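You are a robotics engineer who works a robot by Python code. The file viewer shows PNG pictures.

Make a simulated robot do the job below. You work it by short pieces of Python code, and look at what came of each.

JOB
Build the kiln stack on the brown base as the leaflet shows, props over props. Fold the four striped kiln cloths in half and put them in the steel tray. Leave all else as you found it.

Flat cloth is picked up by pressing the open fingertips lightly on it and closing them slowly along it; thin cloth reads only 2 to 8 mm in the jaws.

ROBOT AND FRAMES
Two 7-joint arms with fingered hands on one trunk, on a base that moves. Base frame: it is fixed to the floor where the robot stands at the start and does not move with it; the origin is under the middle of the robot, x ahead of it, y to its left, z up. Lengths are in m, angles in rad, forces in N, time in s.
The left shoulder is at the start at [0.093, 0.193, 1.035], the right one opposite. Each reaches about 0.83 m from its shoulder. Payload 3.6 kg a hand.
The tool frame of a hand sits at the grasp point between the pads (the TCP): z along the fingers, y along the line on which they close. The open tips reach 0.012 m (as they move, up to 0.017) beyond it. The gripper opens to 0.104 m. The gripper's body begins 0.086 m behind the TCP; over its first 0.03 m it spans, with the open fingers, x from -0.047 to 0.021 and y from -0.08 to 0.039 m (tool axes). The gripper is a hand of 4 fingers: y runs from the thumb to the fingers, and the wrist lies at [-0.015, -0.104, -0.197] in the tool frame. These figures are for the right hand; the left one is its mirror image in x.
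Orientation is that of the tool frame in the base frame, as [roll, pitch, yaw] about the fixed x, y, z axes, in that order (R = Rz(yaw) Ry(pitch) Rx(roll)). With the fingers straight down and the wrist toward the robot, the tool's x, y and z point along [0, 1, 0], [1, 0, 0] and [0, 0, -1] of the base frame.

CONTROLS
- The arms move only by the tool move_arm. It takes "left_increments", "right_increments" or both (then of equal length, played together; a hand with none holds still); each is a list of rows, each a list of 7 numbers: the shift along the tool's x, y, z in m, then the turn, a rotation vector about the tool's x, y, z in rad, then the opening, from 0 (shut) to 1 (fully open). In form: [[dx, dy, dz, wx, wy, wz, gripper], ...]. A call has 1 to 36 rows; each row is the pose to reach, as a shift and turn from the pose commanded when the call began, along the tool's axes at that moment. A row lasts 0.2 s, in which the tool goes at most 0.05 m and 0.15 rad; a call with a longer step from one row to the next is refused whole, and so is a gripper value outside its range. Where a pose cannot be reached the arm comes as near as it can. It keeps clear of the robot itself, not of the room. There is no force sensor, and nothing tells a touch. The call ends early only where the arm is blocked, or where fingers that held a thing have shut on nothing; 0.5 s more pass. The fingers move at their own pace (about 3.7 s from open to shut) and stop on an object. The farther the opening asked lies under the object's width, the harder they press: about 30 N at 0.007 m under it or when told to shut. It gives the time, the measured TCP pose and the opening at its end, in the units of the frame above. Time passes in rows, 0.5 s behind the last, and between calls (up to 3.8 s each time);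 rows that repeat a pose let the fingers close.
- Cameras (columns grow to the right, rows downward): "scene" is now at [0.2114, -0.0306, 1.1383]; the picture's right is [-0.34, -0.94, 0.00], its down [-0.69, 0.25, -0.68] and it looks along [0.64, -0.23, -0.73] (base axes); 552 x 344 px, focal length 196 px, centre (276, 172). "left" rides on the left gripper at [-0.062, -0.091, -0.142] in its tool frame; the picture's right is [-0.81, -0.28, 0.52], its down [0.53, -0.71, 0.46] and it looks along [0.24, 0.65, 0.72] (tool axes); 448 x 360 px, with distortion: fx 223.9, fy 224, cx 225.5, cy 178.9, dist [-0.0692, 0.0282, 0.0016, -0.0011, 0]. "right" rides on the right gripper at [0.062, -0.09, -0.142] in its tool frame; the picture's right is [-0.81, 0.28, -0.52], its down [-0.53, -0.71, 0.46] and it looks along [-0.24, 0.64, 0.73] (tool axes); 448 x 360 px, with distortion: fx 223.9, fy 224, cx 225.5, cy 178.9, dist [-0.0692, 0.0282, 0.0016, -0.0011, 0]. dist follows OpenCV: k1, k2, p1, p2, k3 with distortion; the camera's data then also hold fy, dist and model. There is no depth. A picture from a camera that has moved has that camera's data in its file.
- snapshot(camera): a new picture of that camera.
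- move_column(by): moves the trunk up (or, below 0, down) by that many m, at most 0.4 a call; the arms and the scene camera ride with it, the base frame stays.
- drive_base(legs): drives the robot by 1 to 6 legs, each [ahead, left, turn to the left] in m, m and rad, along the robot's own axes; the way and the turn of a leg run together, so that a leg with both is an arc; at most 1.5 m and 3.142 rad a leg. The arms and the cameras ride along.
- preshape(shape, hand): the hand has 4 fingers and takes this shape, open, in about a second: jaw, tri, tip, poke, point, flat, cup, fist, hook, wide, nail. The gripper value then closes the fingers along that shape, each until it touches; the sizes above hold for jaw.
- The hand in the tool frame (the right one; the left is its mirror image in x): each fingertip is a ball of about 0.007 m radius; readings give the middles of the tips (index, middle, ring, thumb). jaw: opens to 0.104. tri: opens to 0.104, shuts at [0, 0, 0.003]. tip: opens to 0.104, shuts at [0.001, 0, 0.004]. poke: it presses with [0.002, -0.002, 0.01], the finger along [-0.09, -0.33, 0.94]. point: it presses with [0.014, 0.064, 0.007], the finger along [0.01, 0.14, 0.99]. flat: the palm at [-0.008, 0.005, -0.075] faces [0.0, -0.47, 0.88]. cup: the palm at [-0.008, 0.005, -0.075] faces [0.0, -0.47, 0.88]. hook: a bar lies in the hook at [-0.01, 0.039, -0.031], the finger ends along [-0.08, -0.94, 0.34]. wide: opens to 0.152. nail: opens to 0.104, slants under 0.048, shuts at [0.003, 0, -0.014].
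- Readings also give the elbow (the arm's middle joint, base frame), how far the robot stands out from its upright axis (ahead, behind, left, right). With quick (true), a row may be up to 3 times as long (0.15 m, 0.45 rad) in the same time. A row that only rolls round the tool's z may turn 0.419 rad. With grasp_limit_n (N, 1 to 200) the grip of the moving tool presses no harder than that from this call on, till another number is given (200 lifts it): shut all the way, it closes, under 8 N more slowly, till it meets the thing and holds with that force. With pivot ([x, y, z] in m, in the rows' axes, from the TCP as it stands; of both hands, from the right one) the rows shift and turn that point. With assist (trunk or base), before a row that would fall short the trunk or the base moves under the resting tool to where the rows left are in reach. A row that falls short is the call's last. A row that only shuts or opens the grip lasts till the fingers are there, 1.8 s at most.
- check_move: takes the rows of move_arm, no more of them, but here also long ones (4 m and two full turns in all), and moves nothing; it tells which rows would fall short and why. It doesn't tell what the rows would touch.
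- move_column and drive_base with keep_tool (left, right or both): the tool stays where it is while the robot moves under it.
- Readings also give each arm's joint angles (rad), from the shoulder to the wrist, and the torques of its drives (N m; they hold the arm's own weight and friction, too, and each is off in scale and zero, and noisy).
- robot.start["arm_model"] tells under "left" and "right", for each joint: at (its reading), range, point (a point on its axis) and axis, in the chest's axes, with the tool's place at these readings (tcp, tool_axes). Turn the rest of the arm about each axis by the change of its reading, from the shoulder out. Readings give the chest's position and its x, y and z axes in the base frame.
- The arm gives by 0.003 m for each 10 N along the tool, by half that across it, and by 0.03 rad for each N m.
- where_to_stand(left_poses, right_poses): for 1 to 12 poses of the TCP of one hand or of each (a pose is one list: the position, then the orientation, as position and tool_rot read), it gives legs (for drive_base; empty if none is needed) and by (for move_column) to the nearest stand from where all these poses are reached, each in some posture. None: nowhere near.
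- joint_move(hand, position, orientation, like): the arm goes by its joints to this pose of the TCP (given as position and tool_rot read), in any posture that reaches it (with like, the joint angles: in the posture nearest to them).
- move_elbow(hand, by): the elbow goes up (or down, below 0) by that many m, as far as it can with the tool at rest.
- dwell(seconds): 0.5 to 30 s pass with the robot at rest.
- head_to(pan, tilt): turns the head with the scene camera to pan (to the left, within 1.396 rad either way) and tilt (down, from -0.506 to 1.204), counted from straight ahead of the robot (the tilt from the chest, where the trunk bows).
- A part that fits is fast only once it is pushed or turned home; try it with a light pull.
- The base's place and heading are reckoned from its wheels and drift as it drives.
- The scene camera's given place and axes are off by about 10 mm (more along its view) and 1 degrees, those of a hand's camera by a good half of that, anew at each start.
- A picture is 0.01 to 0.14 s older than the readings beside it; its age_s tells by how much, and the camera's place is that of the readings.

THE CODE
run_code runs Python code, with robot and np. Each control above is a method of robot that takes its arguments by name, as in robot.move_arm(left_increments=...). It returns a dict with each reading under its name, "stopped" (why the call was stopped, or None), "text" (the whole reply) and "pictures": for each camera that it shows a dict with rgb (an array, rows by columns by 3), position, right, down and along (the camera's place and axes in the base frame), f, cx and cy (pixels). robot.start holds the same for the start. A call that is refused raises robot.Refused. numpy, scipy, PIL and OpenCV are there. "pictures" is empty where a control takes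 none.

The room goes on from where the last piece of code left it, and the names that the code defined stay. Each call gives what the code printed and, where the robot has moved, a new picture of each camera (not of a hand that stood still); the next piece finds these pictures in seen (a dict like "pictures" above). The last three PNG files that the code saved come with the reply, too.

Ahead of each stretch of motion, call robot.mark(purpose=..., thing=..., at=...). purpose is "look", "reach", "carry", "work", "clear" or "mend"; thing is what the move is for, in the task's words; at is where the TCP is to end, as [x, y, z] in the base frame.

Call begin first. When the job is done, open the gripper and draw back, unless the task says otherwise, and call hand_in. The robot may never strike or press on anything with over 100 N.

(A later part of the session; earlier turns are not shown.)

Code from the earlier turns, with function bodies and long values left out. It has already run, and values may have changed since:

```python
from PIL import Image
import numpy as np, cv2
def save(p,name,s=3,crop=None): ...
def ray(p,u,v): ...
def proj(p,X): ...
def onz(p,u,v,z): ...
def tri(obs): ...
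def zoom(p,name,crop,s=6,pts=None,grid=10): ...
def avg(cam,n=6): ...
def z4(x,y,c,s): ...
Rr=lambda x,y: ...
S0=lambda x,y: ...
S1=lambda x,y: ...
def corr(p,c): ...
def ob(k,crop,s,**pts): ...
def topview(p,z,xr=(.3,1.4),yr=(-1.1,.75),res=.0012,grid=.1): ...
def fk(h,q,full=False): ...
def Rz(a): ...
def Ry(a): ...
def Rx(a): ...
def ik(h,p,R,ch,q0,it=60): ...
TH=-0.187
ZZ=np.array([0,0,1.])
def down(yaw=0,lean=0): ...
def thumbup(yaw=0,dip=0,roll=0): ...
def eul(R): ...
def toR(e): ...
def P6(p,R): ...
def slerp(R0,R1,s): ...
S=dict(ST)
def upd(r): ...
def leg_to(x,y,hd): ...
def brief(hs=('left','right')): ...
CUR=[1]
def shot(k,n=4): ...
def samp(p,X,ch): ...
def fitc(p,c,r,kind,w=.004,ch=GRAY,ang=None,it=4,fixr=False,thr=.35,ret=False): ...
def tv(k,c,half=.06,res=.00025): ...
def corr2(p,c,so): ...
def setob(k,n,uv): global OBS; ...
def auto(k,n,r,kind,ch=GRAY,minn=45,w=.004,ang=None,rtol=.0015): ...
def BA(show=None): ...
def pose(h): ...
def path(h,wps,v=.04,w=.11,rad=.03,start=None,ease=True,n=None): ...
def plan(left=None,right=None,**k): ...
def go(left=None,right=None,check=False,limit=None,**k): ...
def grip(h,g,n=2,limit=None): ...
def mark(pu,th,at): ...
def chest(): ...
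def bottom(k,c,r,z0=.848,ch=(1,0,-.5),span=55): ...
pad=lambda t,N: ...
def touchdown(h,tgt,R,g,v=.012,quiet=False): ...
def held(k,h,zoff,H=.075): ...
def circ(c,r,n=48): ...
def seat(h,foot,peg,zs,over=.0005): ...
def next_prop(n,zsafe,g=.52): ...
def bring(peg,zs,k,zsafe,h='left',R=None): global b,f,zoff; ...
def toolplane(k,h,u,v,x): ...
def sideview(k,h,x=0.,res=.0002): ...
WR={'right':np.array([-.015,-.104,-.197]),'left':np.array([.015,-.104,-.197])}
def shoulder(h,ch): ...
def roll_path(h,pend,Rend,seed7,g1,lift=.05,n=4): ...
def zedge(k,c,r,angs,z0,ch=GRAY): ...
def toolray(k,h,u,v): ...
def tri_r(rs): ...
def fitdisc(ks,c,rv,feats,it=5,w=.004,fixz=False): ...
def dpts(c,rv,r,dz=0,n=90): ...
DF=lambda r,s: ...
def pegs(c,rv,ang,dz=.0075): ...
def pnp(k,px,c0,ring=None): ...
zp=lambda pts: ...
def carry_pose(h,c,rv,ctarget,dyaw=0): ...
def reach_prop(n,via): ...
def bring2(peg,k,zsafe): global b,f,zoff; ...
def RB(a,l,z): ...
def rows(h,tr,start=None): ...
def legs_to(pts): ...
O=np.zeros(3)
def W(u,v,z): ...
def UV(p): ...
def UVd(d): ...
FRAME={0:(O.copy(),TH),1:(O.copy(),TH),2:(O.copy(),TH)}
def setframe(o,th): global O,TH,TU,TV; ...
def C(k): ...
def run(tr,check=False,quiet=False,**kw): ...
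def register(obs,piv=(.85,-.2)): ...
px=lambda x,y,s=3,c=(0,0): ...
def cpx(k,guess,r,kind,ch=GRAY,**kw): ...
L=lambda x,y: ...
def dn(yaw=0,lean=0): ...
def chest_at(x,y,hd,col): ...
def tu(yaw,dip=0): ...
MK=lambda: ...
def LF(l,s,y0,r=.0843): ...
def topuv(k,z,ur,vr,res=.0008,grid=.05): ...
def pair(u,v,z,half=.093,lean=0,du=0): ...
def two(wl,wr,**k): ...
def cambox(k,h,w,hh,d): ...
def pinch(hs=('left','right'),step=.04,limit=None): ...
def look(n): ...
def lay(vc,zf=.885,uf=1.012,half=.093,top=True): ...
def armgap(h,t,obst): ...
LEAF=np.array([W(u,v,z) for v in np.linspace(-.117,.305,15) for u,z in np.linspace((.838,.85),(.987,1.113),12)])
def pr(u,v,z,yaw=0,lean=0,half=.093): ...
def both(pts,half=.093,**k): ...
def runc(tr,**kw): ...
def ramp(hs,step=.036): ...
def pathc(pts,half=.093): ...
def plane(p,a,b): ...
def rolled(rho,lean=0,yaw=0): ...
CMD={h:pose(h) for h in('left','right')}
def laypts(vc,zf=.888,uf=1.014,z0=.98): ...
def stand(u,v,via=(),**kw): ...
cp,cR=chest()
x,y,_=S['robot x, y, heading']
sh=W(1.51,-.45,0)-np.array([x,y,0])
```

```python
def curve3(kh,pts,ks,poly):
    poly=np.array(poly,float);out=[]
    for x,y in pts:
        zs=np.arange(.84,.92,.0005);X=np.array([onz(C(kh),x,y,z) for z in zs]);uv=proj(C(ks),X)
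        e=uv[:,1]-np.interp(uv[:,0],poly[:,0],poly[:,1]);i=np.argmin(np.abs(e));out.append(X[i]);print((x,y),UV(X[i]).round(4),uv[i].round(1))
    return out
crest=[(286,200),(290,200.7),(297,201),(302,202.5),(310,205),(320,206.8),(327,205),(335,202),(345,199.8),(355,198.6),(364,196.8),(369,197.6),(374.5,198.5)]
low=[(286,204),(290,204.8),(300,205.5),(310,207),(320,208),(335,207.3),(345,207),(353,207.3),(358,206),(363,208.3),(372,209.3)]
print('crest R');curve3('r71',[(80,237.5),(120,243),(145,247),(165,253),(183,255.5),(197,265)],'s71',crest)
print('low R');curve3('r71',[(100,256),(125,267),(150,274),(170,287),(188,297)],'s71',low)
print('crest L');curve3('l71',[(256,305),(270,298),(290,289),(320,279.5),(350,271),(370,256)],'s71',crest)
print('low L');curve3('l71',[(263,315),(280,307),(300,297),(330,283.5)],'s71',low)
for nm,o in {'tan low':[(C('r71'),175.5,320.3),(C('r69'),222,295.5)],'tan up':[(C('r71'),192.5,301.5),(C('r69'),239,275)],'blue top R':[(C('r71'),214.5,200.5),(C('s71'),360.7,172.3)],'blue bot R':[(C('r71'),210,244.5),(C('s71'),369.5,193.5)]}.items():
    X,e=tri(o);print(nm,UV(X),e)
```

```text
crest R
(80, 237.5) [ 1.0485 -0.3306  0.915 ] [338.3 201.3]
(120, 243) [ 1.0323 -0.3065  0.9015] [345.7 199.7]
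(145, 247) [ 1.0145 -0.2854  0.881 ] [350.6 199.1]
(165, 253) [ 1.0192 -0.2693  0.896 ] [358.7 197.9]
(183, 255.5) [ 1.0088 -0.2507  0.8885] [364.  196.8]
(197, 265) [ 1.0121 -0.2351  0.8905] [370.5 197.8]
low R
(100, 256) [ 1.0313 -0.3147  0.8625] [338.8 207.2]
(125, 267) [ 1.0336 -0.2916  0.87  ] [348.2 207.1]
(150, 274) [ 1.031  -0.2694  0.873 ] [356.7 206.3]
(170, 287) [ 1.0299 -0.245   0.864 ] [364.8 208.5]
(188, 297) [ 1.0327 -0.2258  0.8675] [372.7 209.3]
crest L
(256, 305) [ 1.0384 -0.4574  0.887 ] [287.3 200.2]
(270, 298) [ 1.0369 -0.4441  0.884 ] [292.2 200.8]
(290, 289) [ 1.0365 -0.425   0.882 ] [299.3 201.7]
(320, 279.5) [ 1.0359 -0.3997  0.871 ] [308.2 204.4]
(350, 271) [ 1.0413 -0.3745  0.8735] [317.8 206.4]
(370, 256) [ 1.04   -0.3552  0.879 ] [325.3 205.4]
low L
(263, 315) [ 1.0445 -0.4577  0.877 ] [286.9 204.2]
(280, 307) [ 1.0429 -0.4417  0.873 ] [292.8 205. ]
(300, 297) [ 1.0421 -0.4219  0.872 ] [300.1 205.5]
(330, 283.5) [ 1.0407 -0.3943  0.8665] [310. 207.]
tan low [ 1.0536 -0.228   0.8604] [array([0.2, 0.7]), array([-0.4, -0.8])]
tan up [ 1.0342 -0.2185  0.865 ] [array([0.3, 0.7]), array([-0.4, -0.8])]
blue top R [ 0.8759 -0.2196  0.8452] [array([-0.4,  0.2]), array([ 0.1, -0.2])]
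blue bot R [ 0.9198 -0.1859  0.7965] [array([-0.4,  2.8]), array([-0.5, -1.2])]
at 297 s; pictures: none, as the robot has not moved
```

```python
pl,Rl=W(1.033,-.431,.8775),dn(.05,-.15);prr,Rr=W(1.007,-.249,.8765),dn(.08,-.03)
def twoc(wl,wr):
    N=max(len(path('left',wl,start=CMD['left'])),len(path('right',wr,start=CMD['right'])))
    return {'left':path('left',wl,start=CMD['left'],n=N),'right':path('right',wr,start=CMD['right'],n=N)}
tr=twoc([(pl+ZZ*.035,Rl,.34,.02),(pl,Rl,.34,.01)],[(prr+ZZ*.035,Rr,.38,.02),(prr,Rr,.38,.01)])
if run(tr,check=True):
    mark('mend','blue kiln cloth',prr)
    runc(tr)
    look(72)
    zoom(C('s72'),'a.png',(250,150,420,250),7);
```

```text
every row is in reach
t 299.2 None
left [ 1.0327 -0.4307  0.8777] err mm [-0.3  0.3  0.2] w 0.0352 [[-0.0058, 0.0244, 0.0042], [0.0102, 0.0248, 0.0038], [0.0278, 0.0248, 0.0005], [-0.0003, -0.0264, 0.0026]]
right [ 1.0063 -0.2489  0.8758] err mm [-0.7  0.1 -0.7] w 0.0389 [[0.0062, 0.0267, 0.0038], [-0.0105, 0.0266, 0.0037], [-0.0279, 0.0278, 0.0006], [0.0, -0.0267, 0.0026]]
at 299 s; pictures: scene, right, left, c.png, a.png
```

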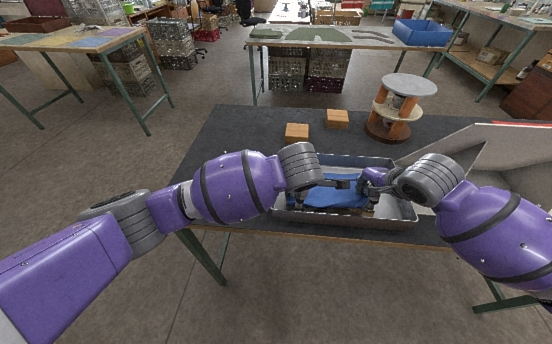

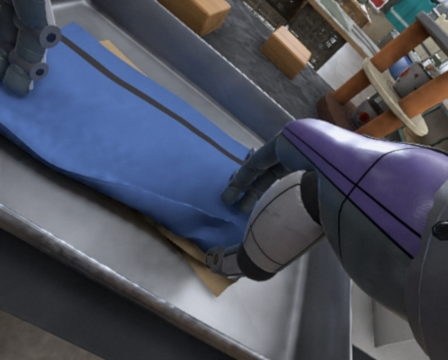

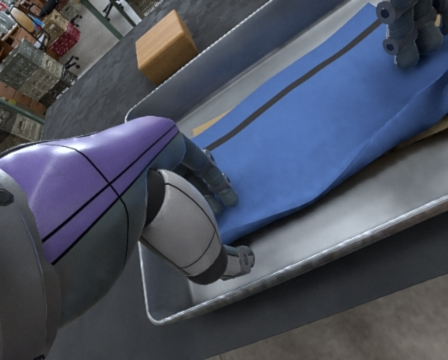

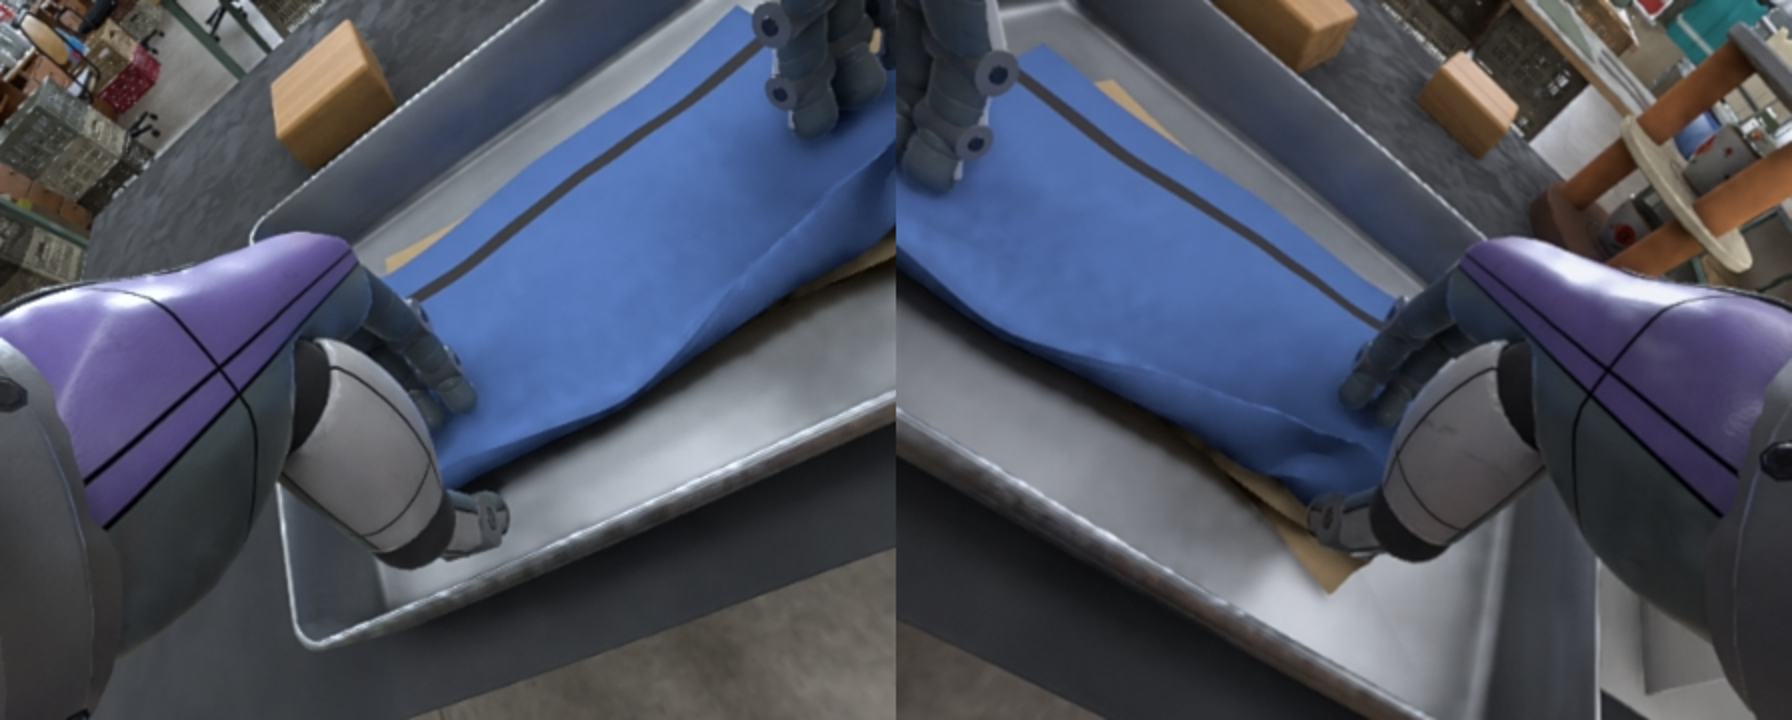

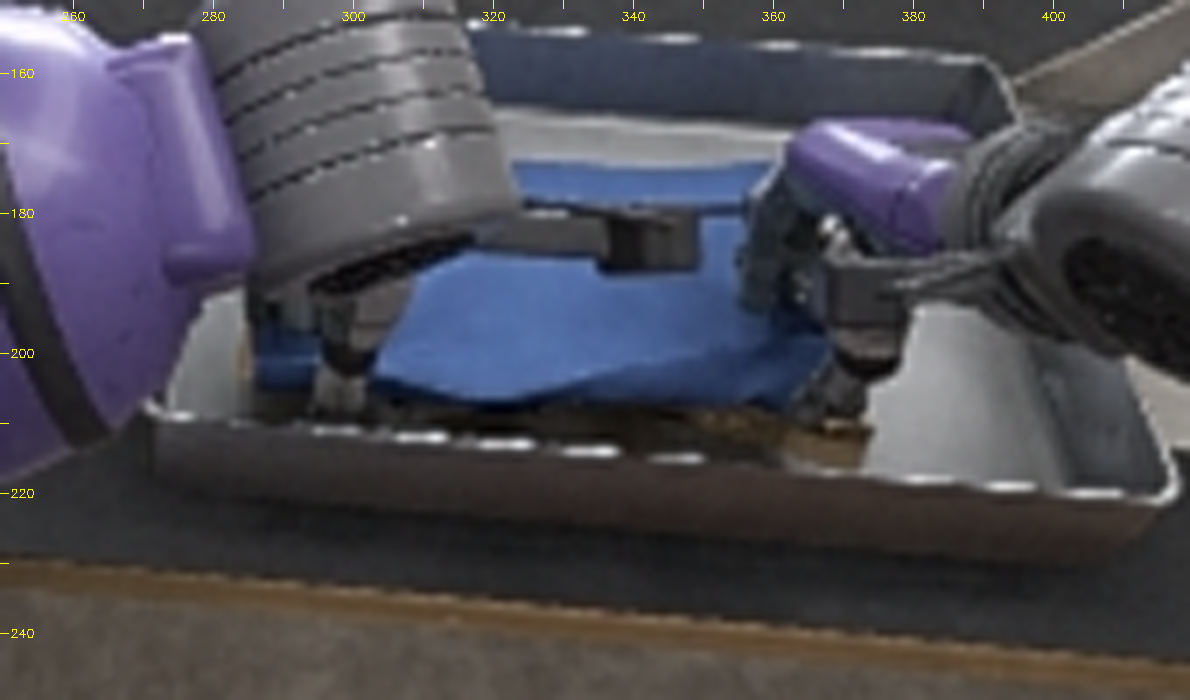

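```python
def ann(k,crop,s,name):
    im=zoom(C(k),name,crop,s);return im
a=zoom(C('l72'),'a.png',(200,160,340,270),8);b=zoom(C('r72'),'b.png',(120,160,260,280),8)
for h,k in(('left','l72'),('right','r72')):
    p,R=pose(h);print(h,[UV(p+R@np.array(t)).round(4).tolist() for t in S[h+'_fingertips']],proj(C(k),p).round(1))
```

```text
left [[1.0089, -0.426, 0.8699], [1.0092, -0.442, 0.8702], [1.0096, -0.4596, 0.8734], [1.0591, -0.4291, 0.8791]] [[230.5 226. ]]
right [[0.9803, -0.2571, 0.8712], [0.9791, -0.2404, 0.8712], [0.9765, -0.2232, 0.8743], [1.033, -0.2469, 0.874]] [[227.9 224. ]]
at 299 s; pictures: a.png, b.png
```

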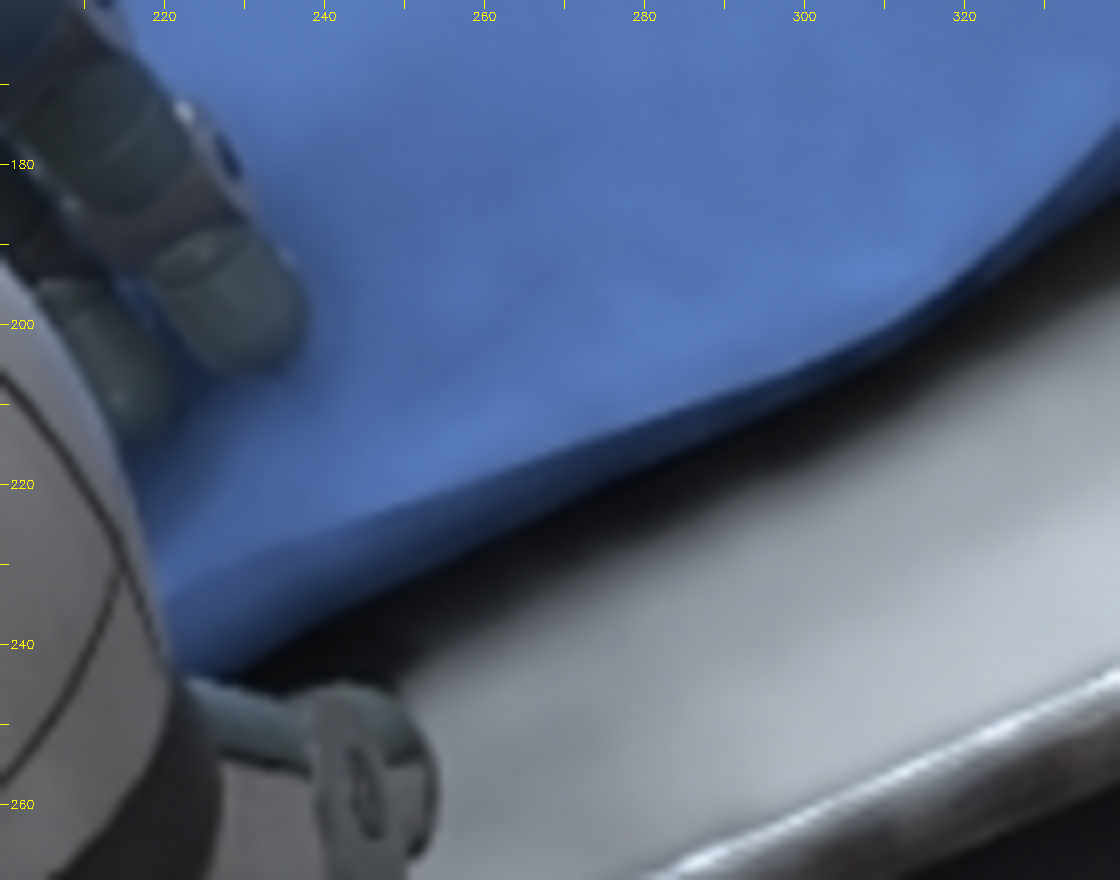

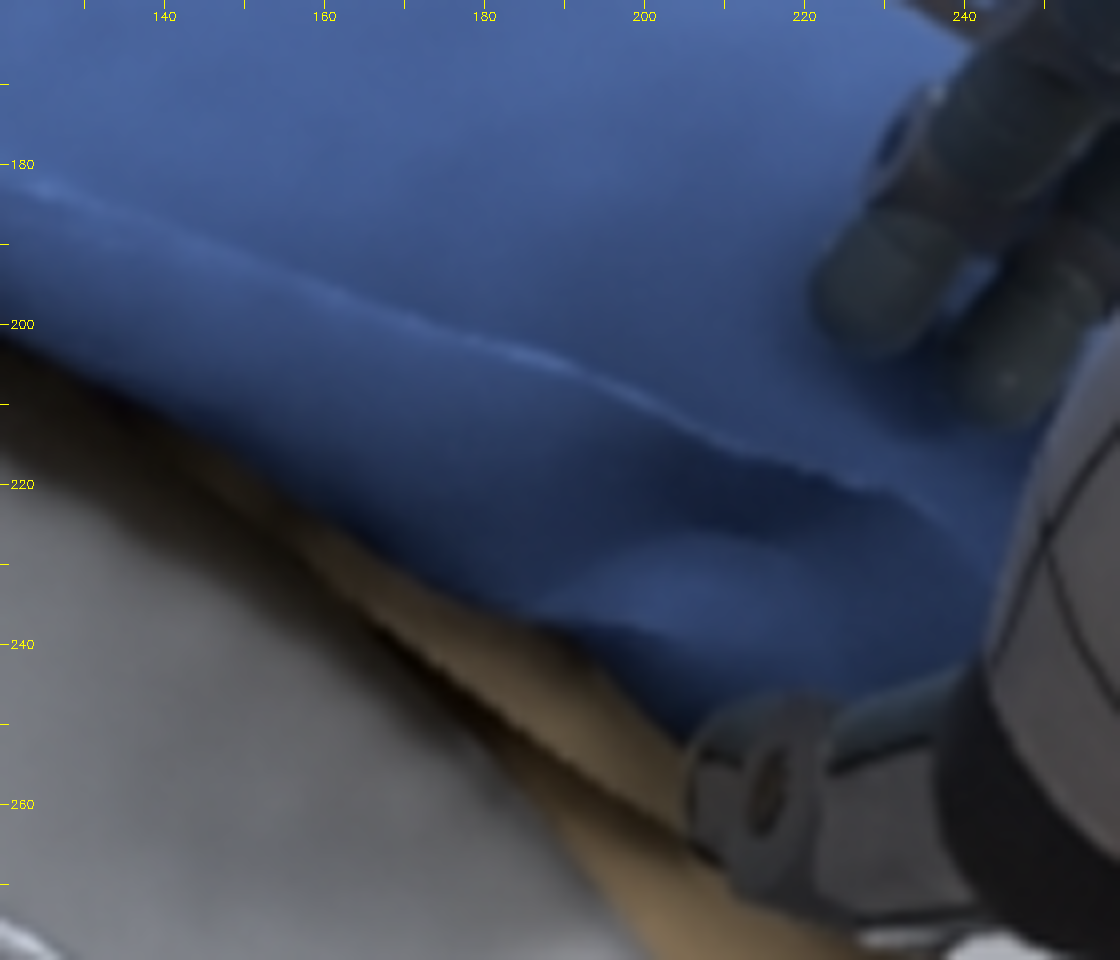

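```python
print('L');curve3('l71',[(280,292.5),(290,289),(305,285),(320,279.5),(350,271)],'l72',[(220,233.5),(232,228.5),(250,222.5),(270,215),(290,208),(310,200),(325,189),(340,175)])
print('L low');curve3('l71',[(290,302),(300,297),(330,283.5)],'l72',[(222,246),(232,242),(250,232.5),(270,223),(290,212.5),(310,202.5),(325,192)])
print('R');curve3('r71',[(120,243),(145,247),(165,253),(183,255.5),(190,259)],'r72',[(124,183),(160,196),(190,205),(210,215),(230,221),(245,232)])
print('R low');curve3('r71',[(100,256),(125,267),(150,274)],'r72',[(120,202),(140,212),(160,224),(180,235),(192,239),(205,252)]);
```

```text
L
(280, 292.5) [ 1.0401 -0.4311  0.893 ] [223.5 232. ]
(290, 289) [ 1.0407 -0.4224  0.892 ] [235.  227.5]
(305, 285) [ 1.0406 -0.4109  0.886 ] [252.7 221.5]
(320, 279.5) [ 1.0438 -0.3974  0.891 ] [269.6 215.1]
(350, 271) [ 1.0406 -0.3745  0.8715] [304.3 202.3]
L low
(290, 302) [ 1.0436 -0.4309  0.8755] [236.3 239.7]
(300, 297) [ 1.0435 -0.421   0.876 ] [247.3 233.9]
(330, 283.5) [ 1.0421 -0.3939  0.8705] [281.3 217. ]
R
(120, 243) [ 1.0009 -0.3058  0.84  ] [157.6 195. ]
(145, 247) [ 0.992  -0.2806  0.84  ] [186.  203.6]
(165, 253) [ 0.9874 -0.2572  0.84  ] [208.5 213.9]
(183, 255.5) [ 0.9797 -0.2359  0.84  ] [228.9 219.7]
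(190, 259) [ 0.9795 -0.2261  0.84  ] [236.6 224.9]
R low
(100, 256) [ 1.0501 -0.3134  0.907 ] [129.2 206.6]
(125, 267) [ 1.0362 -0.2921  0.876 ] [161.4 224.8]
(150, 274) [ 1.0519 -0.2784  0.92  ] [194.6 241.1]
at 299 s; pictures: none, as the robot has not moved
```

```python
n=7
tl=[(pl+(W(1.035,-.431,.8765)-pl)*min(1,(i+1)/5),dn(.05,-.15+.1*min(1,(i+1)/5)),g) for i,g in enumerate(list(np.linspace(.34,.13,n)[1:])+[0,0])]
trr=[(prr,Rr,g) for g in list(np.linspace(.38,.14,n)[1:])+[0,0]]
runc({'left':tl,'right':trr})
if not S['stopped']:
    runc(pathc([(1.022,-.34,.925,.1,0,0,.012)],half=.091))
look(73)
zoom(C('s73'),'a.png',(250,140,420,240),7);
```

```text
t 302.9 None
left [ 1.0343 -0.4307  0.8761] err mm [-0.7  0.3 -0.4] w 0.0 [[-0.0056, 0.0092, 0.0049], [0.0113, 0.0039, 0.0024], [0.0271, 0.0015, 0.0011], [-0.0008, -0.0033, 0.0009]]
right [ 1.0064 -0.2491  0.8758] err mm [-0.6 -0.1 -0.7] w 0.0 [[0.0075, 0.0049, 0.0053], [-0.0143, 0.0043, 0.005], [-0.0281, -0.0002, 0.0002], [-0.0019, -0.0048, 0.0036]]
t 304.5 None
left [ 1.0305 -0.4305  0.9248] err mm [-0.6  0.  -0.2] w 0.0 [[-0.0075, 0.0092, 0.0057], [0.0113, 0.0039, 0.0024], [0.0271, 0.0015, 0.0011], [-0.0008, -0.0033, 0.0009]]
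right [ 1.0123 -0.2493  0.9242] err mm [-0.6  0.2 -0.8] w 0.0 [[0.0075, 0.0049, 0.0053], [-0.0143, 0.0043, 0.005], [-0.0281, -0.0002, 0.0002], [-0.0022, -0.0053, 0.0035]]
at 305 s; pictures: scene, right, left, c.png, a.png
```

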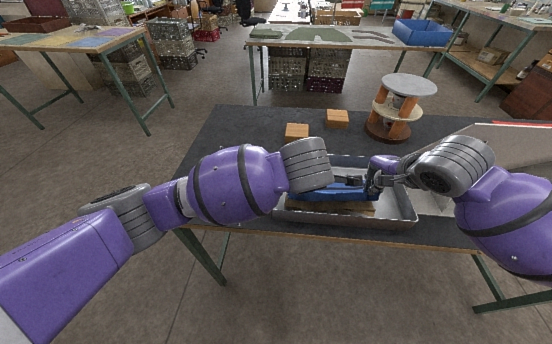

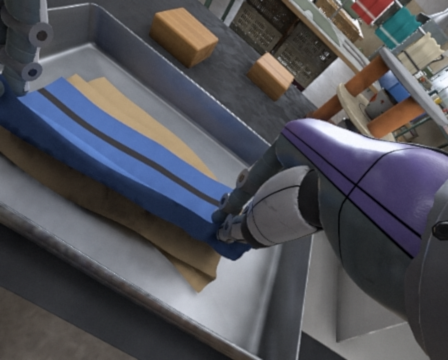

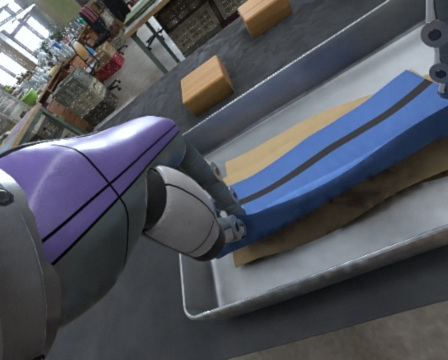

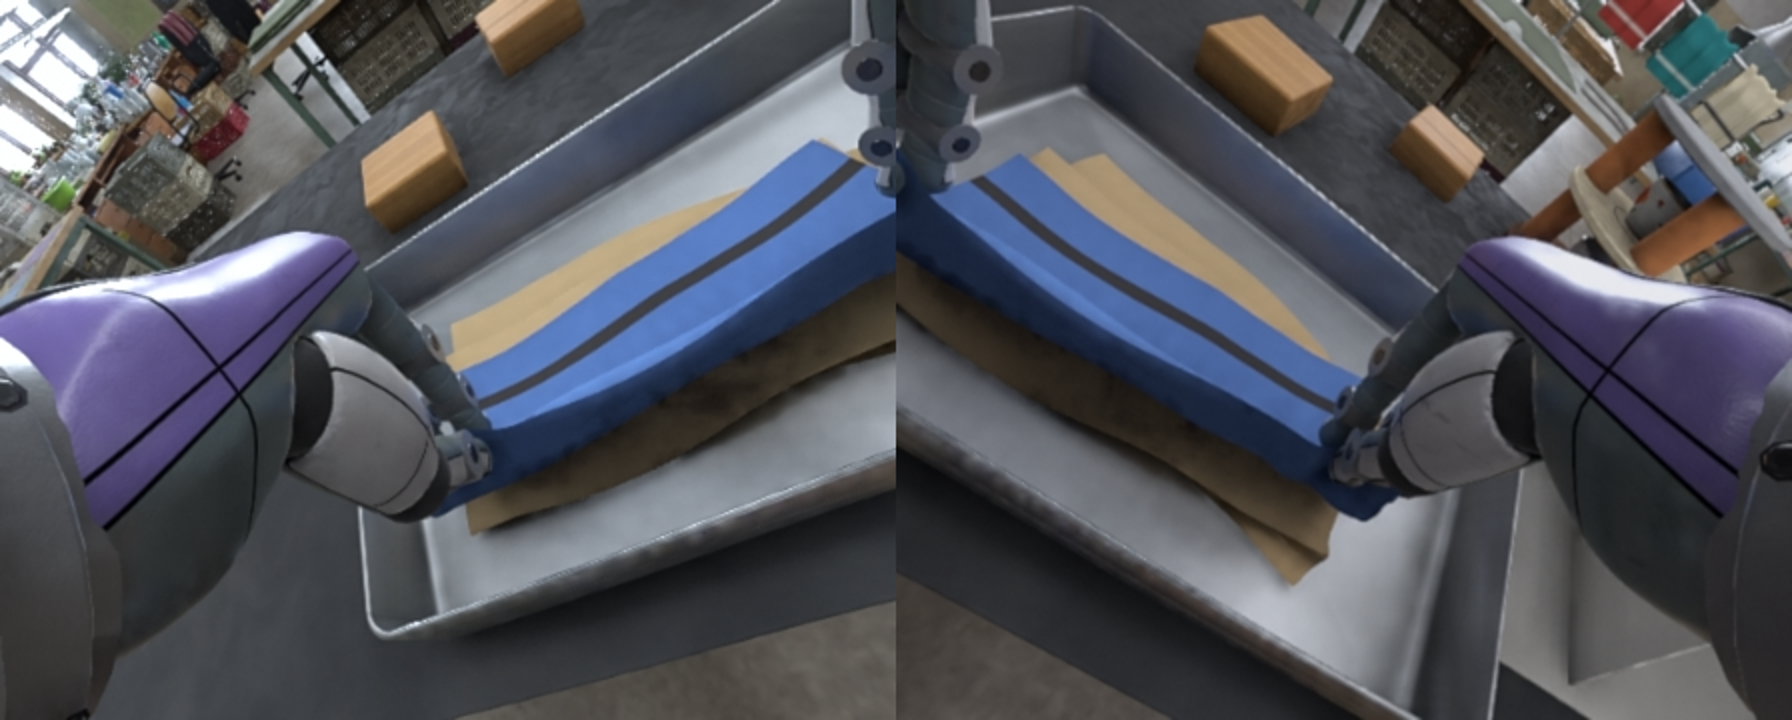

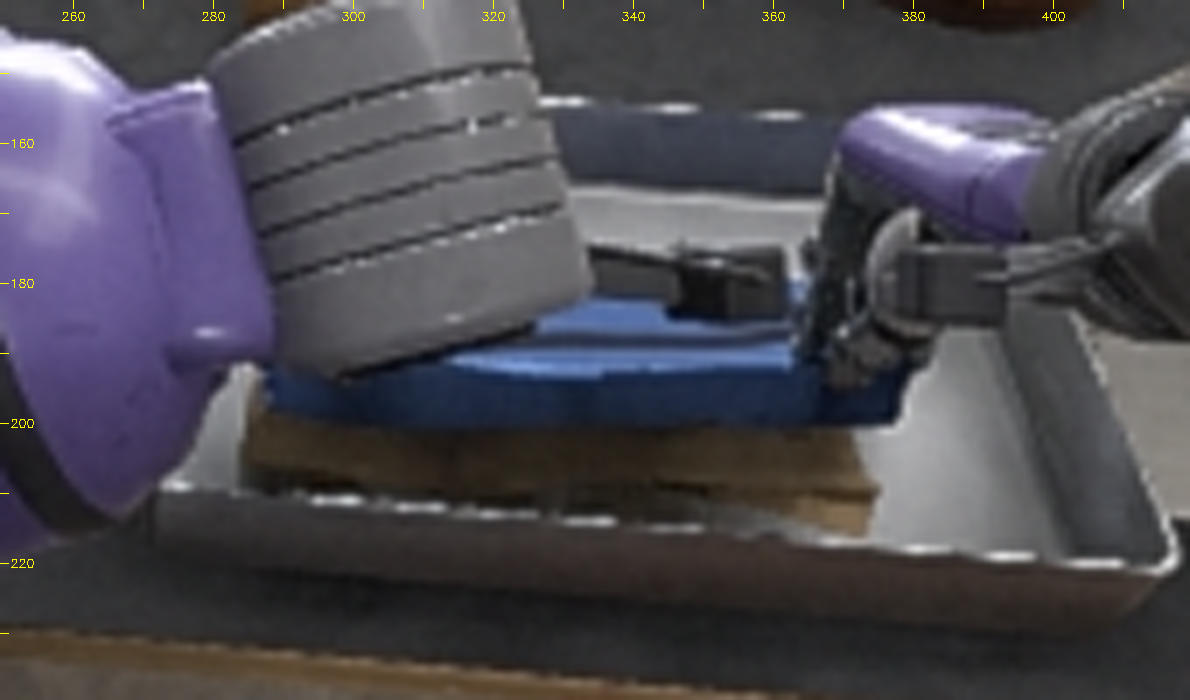

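```python
tr=pathc([(1.025,-.34,.99,.05,0,0,.02),(1.05,-.34,1.035,0,0,0,.02)],half=.091)
if run(tr,check=True):
    mark('mend','blue kiln cloth',tr['right'][-1][0])
    runc(tr)
    look(74)
    zoom(C('s74'),'a.png',(250,120,450,250),6);
```

```text
every row is in reach
t 306.6 None
left [ 1.0489 -0.4312  1.0351] err mm [-1.1 -0.2  0.1] w 0.0 [[-0.0075, 0.0092, 0.0057], [0.0113, 0.0039, 0.0024], [0.0271, 0.0015, 0.0011], [-0.0008, -0.0033, 0.0009]]
right [ 1.049  -0.2493  1.0343] err mm [-1.  -0.3 -0.7] w 0.0 [[0.0075, 0.0049, 0.0053], [-0.0143, 0.0043, 0.005], [-0.0281, -0.0002, 0.0002], [-0.0022, -0.0053, 0.0035]]
at 307 s; pictures: scene, right, left, c.png, a.png
```

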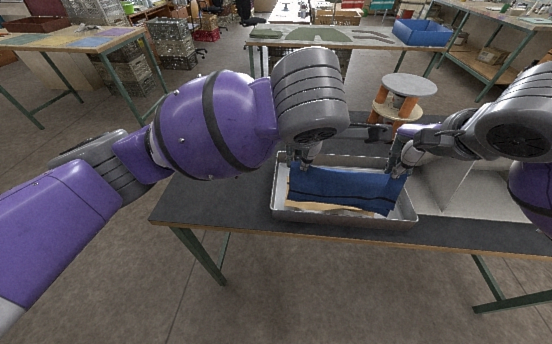

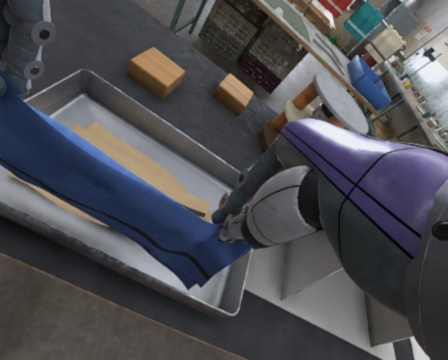

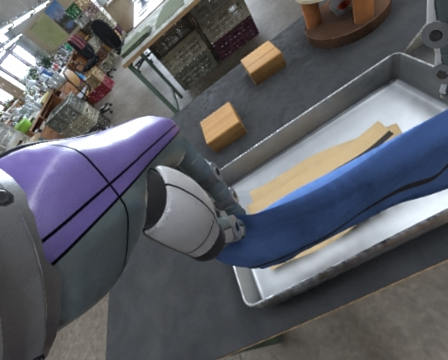

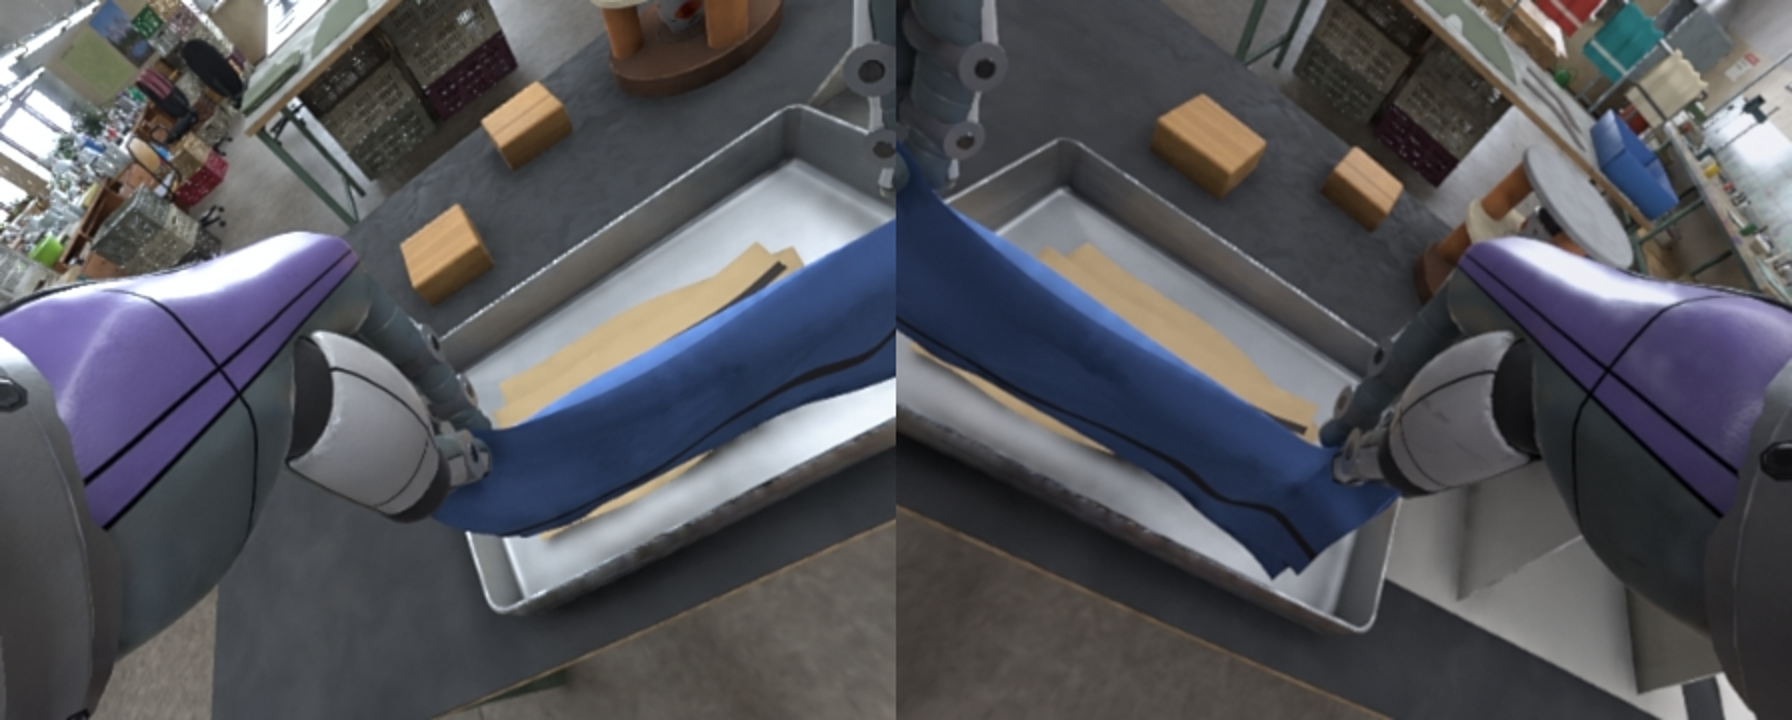

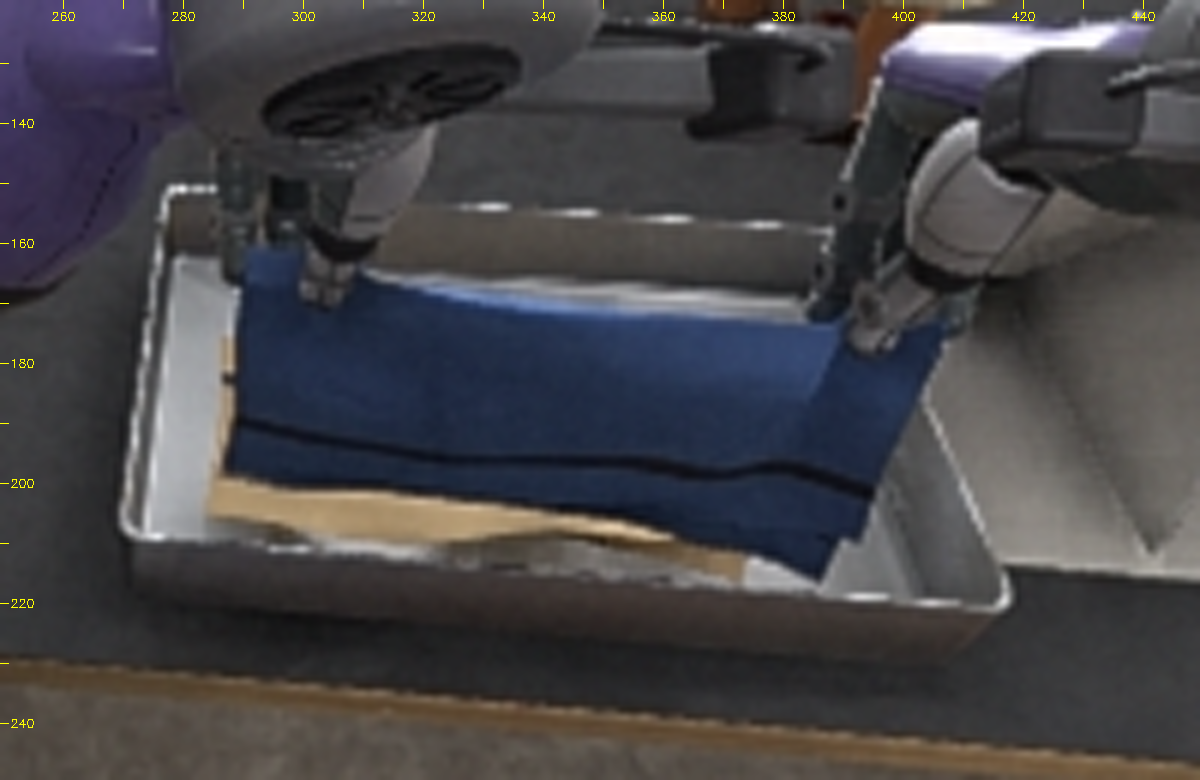

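```python
for nm,o in {'nearR':[(C('r74'),200,286.5),(C('s74'),393,209.3)],'farR':[(C('r74'),188,289),(C('s74'),386.5,216.2)]}.items():
    X,e=tri(o);print(nm,UV(X),e)
p=C('s74')
for nm,(x,y) in {'L':(287,198.5),'mid':(340,202.5)}.items():
    o,d=ray(p,x,y)
    for u in(1.03,1.05):
        s=(u-UV(o)[0])/UVd(d)[0];print(nm,UV(o+d*s).round(3))
pts=[(1.10,-.342,1.025,0,0,0,.02),(1.108,-.342,.985,0,-.03,0,.02),(1.06,-.342,.94,0,-.1,0,.02),(.98,-.342,.92,0,-.2,0,.018),(.93,-.342,.895,0,-.25,0,.014)]
tr=pathc(pts,half=.091);print(len(tr['left']));run(tr,check=True)
for x in armgap('right',tr['right'],LEAF)[::3]: print(x)
```

```text
nearR [ 1.0737 -0.215   0.9366] [array([-0.1, -0.1]), array([0.1, 0. ])]
farR [ 1.0732 -0.2155  0.9039] [array([-0.3, -0.4]), array([0.3, 0.1])]
L [ 1.03  -0.458  0.883]
L [ 1.05  -0.459  0.912]
mid [ 1.03  -0.317  0.884]
mid [ 1.05  -0.326  0.913]
19
every row is in reach
(np.float64(0.163), np.float64(0.0), [1.3, 0.01, 1.16])
(np.float64(0.196), np.float64(0.0001), [1.33, 0.02, 1.18])
(np.float64(0.2), np.float64(0.0), [1.32, 0.02, 1.16])
(np.float64(0.171), np.float64(0.0), [1.29, -0.0, 1.15])
(np.float64(0.138), np.float64(0.0), [1.26, -0.03, 1.14])
(np.float64(0.11), np.float64(0.0), [1.24, -0.05, 1.14])
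(np.float64(0.096), np.float64(0.0001), [1.22, -0.07, 1.13])
at 307 s; pictures: scene
```

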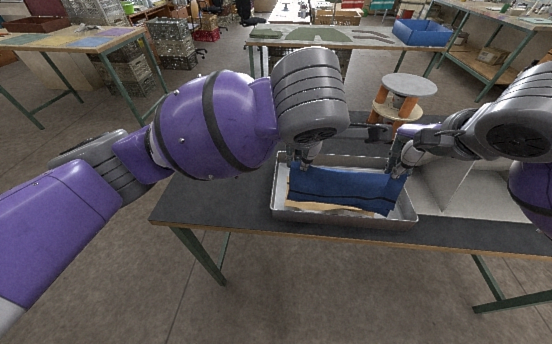

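```python
pts=[(1.10,-.343,1.025,0,0,0,.02),(1.108,-.343,.985,0,0,0,.02),(1.06,-.343,.94,0,-.05,0,.02),(.98,-.343,.92,0,-.1,0,.018),(.932,-.343,.892,0,-.13,0,.014)]
tr=pathc(pts,half=.091)
if run(tr,check=True):
    mark('carry','blue kiln cloth',tr['right'][-1][0])
    runc(tr)
    look(75)
    ims=[topuv(k,.864,(.84,1.1),(-.52,-.13),res=.0006) for k in('s75','l75','r75')]
    Image.fromarray(np.hstack(ims)).save('b.png')
```

```text
every row is in reach
t 311.1 None
left [ 0.9317 -0.4339  0.8919] err mm [-0.3  0.1 -0.1] w 0.0 [[-0.0075, 0.0092, 0.0057], [0.0113, 0.0039, 0.0024], [0.0271, 0.0015, 0.0011], [-0.0008, -0.0033, 0.0009]]
right [ 0.9311 -0.2518  0.8912] err mm [-0.9  0.2 -0.8] w 0.0 [[0.0075, 0.0049, 0.0053], [-0.0143, 0.0043, 0.005], [-0.0281, -0.0002, 0.0002], [-0.0026, -0.0049, 0.0025]]
at 311 s; pictures: scene, right, left, c.png, b.png
```

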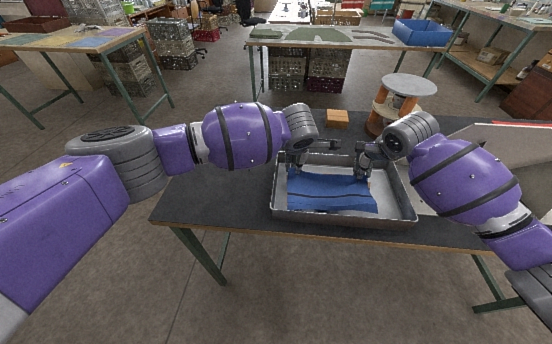

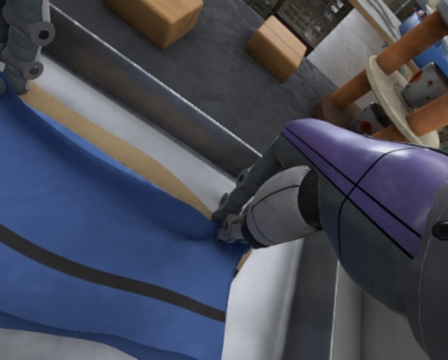

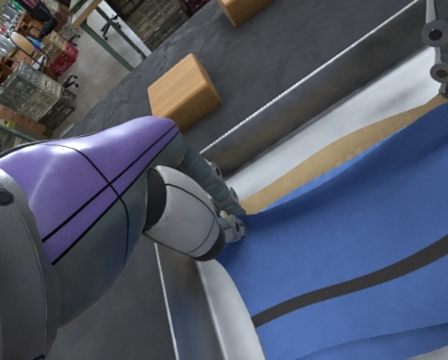

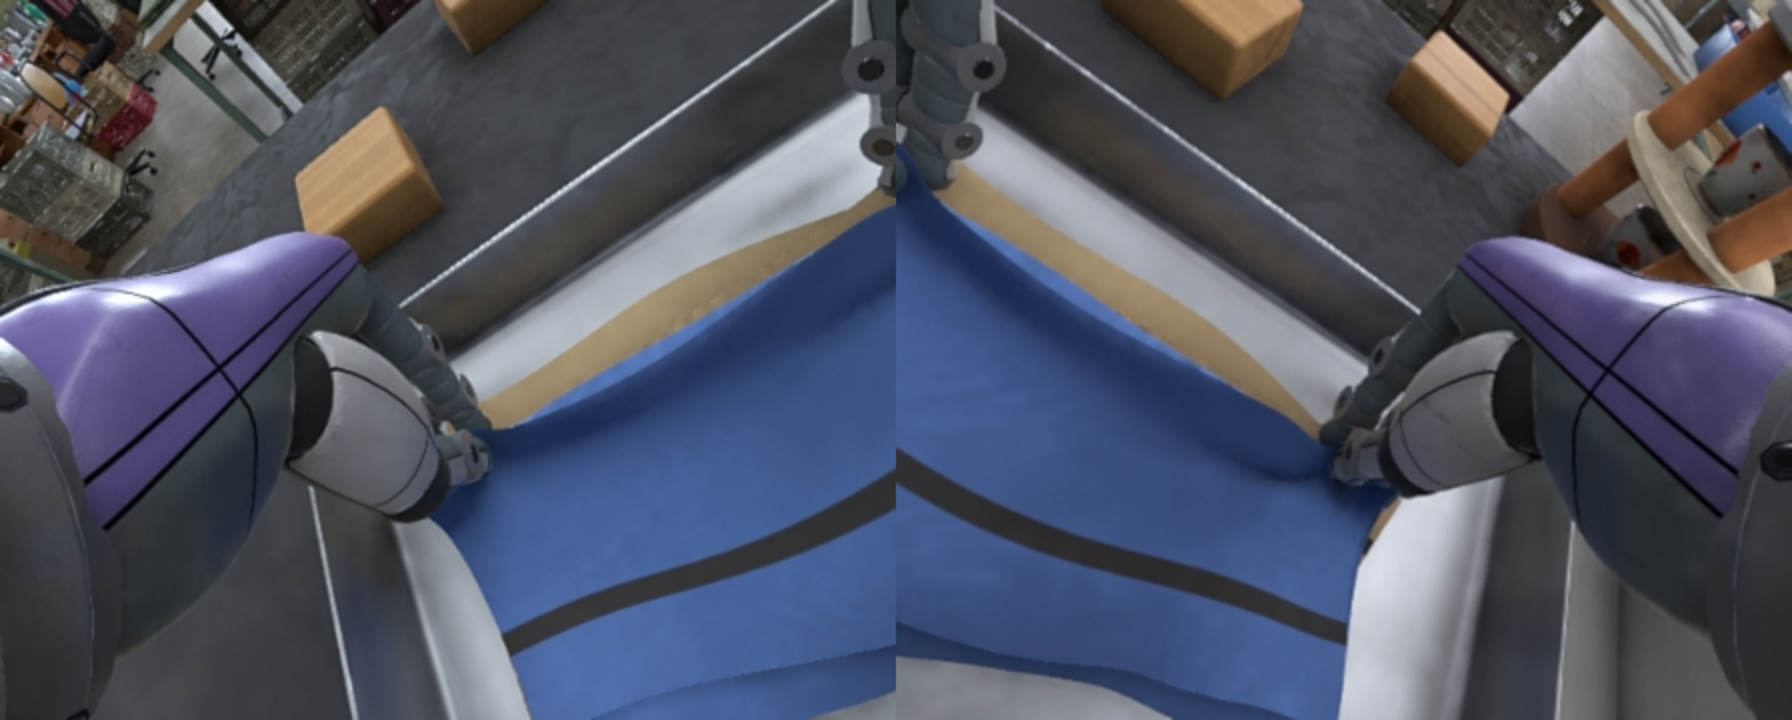

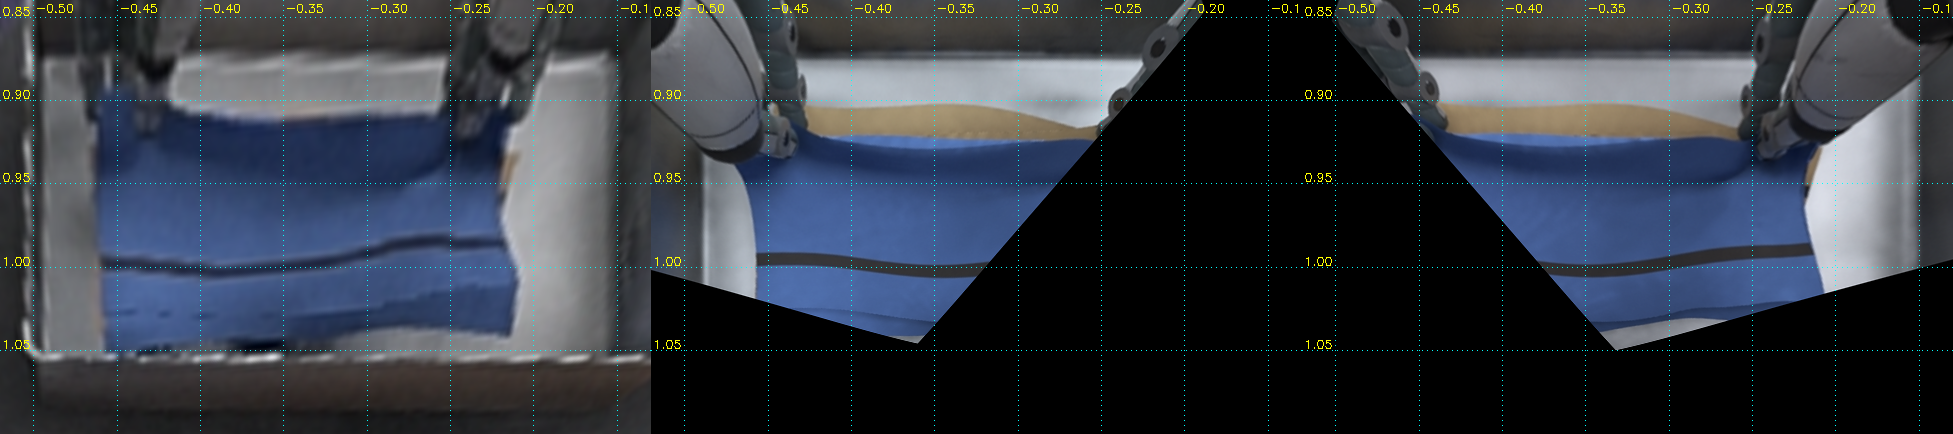

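```python
zoom(C('s75'),'a.png',(270,150,400,230),11)
ims=[topuv(k,.858,(.86,1.08),(-.50,-.17),res=.0005) for k in('r73','r75','l75')]
Image.fromarray(np.hstack(ims)).save('b.png')
zoom(C('r75'),'c.png',(0,80,280,360),4);
```

```text
at 311 s; pictures: a.png, b.png, c.png
```

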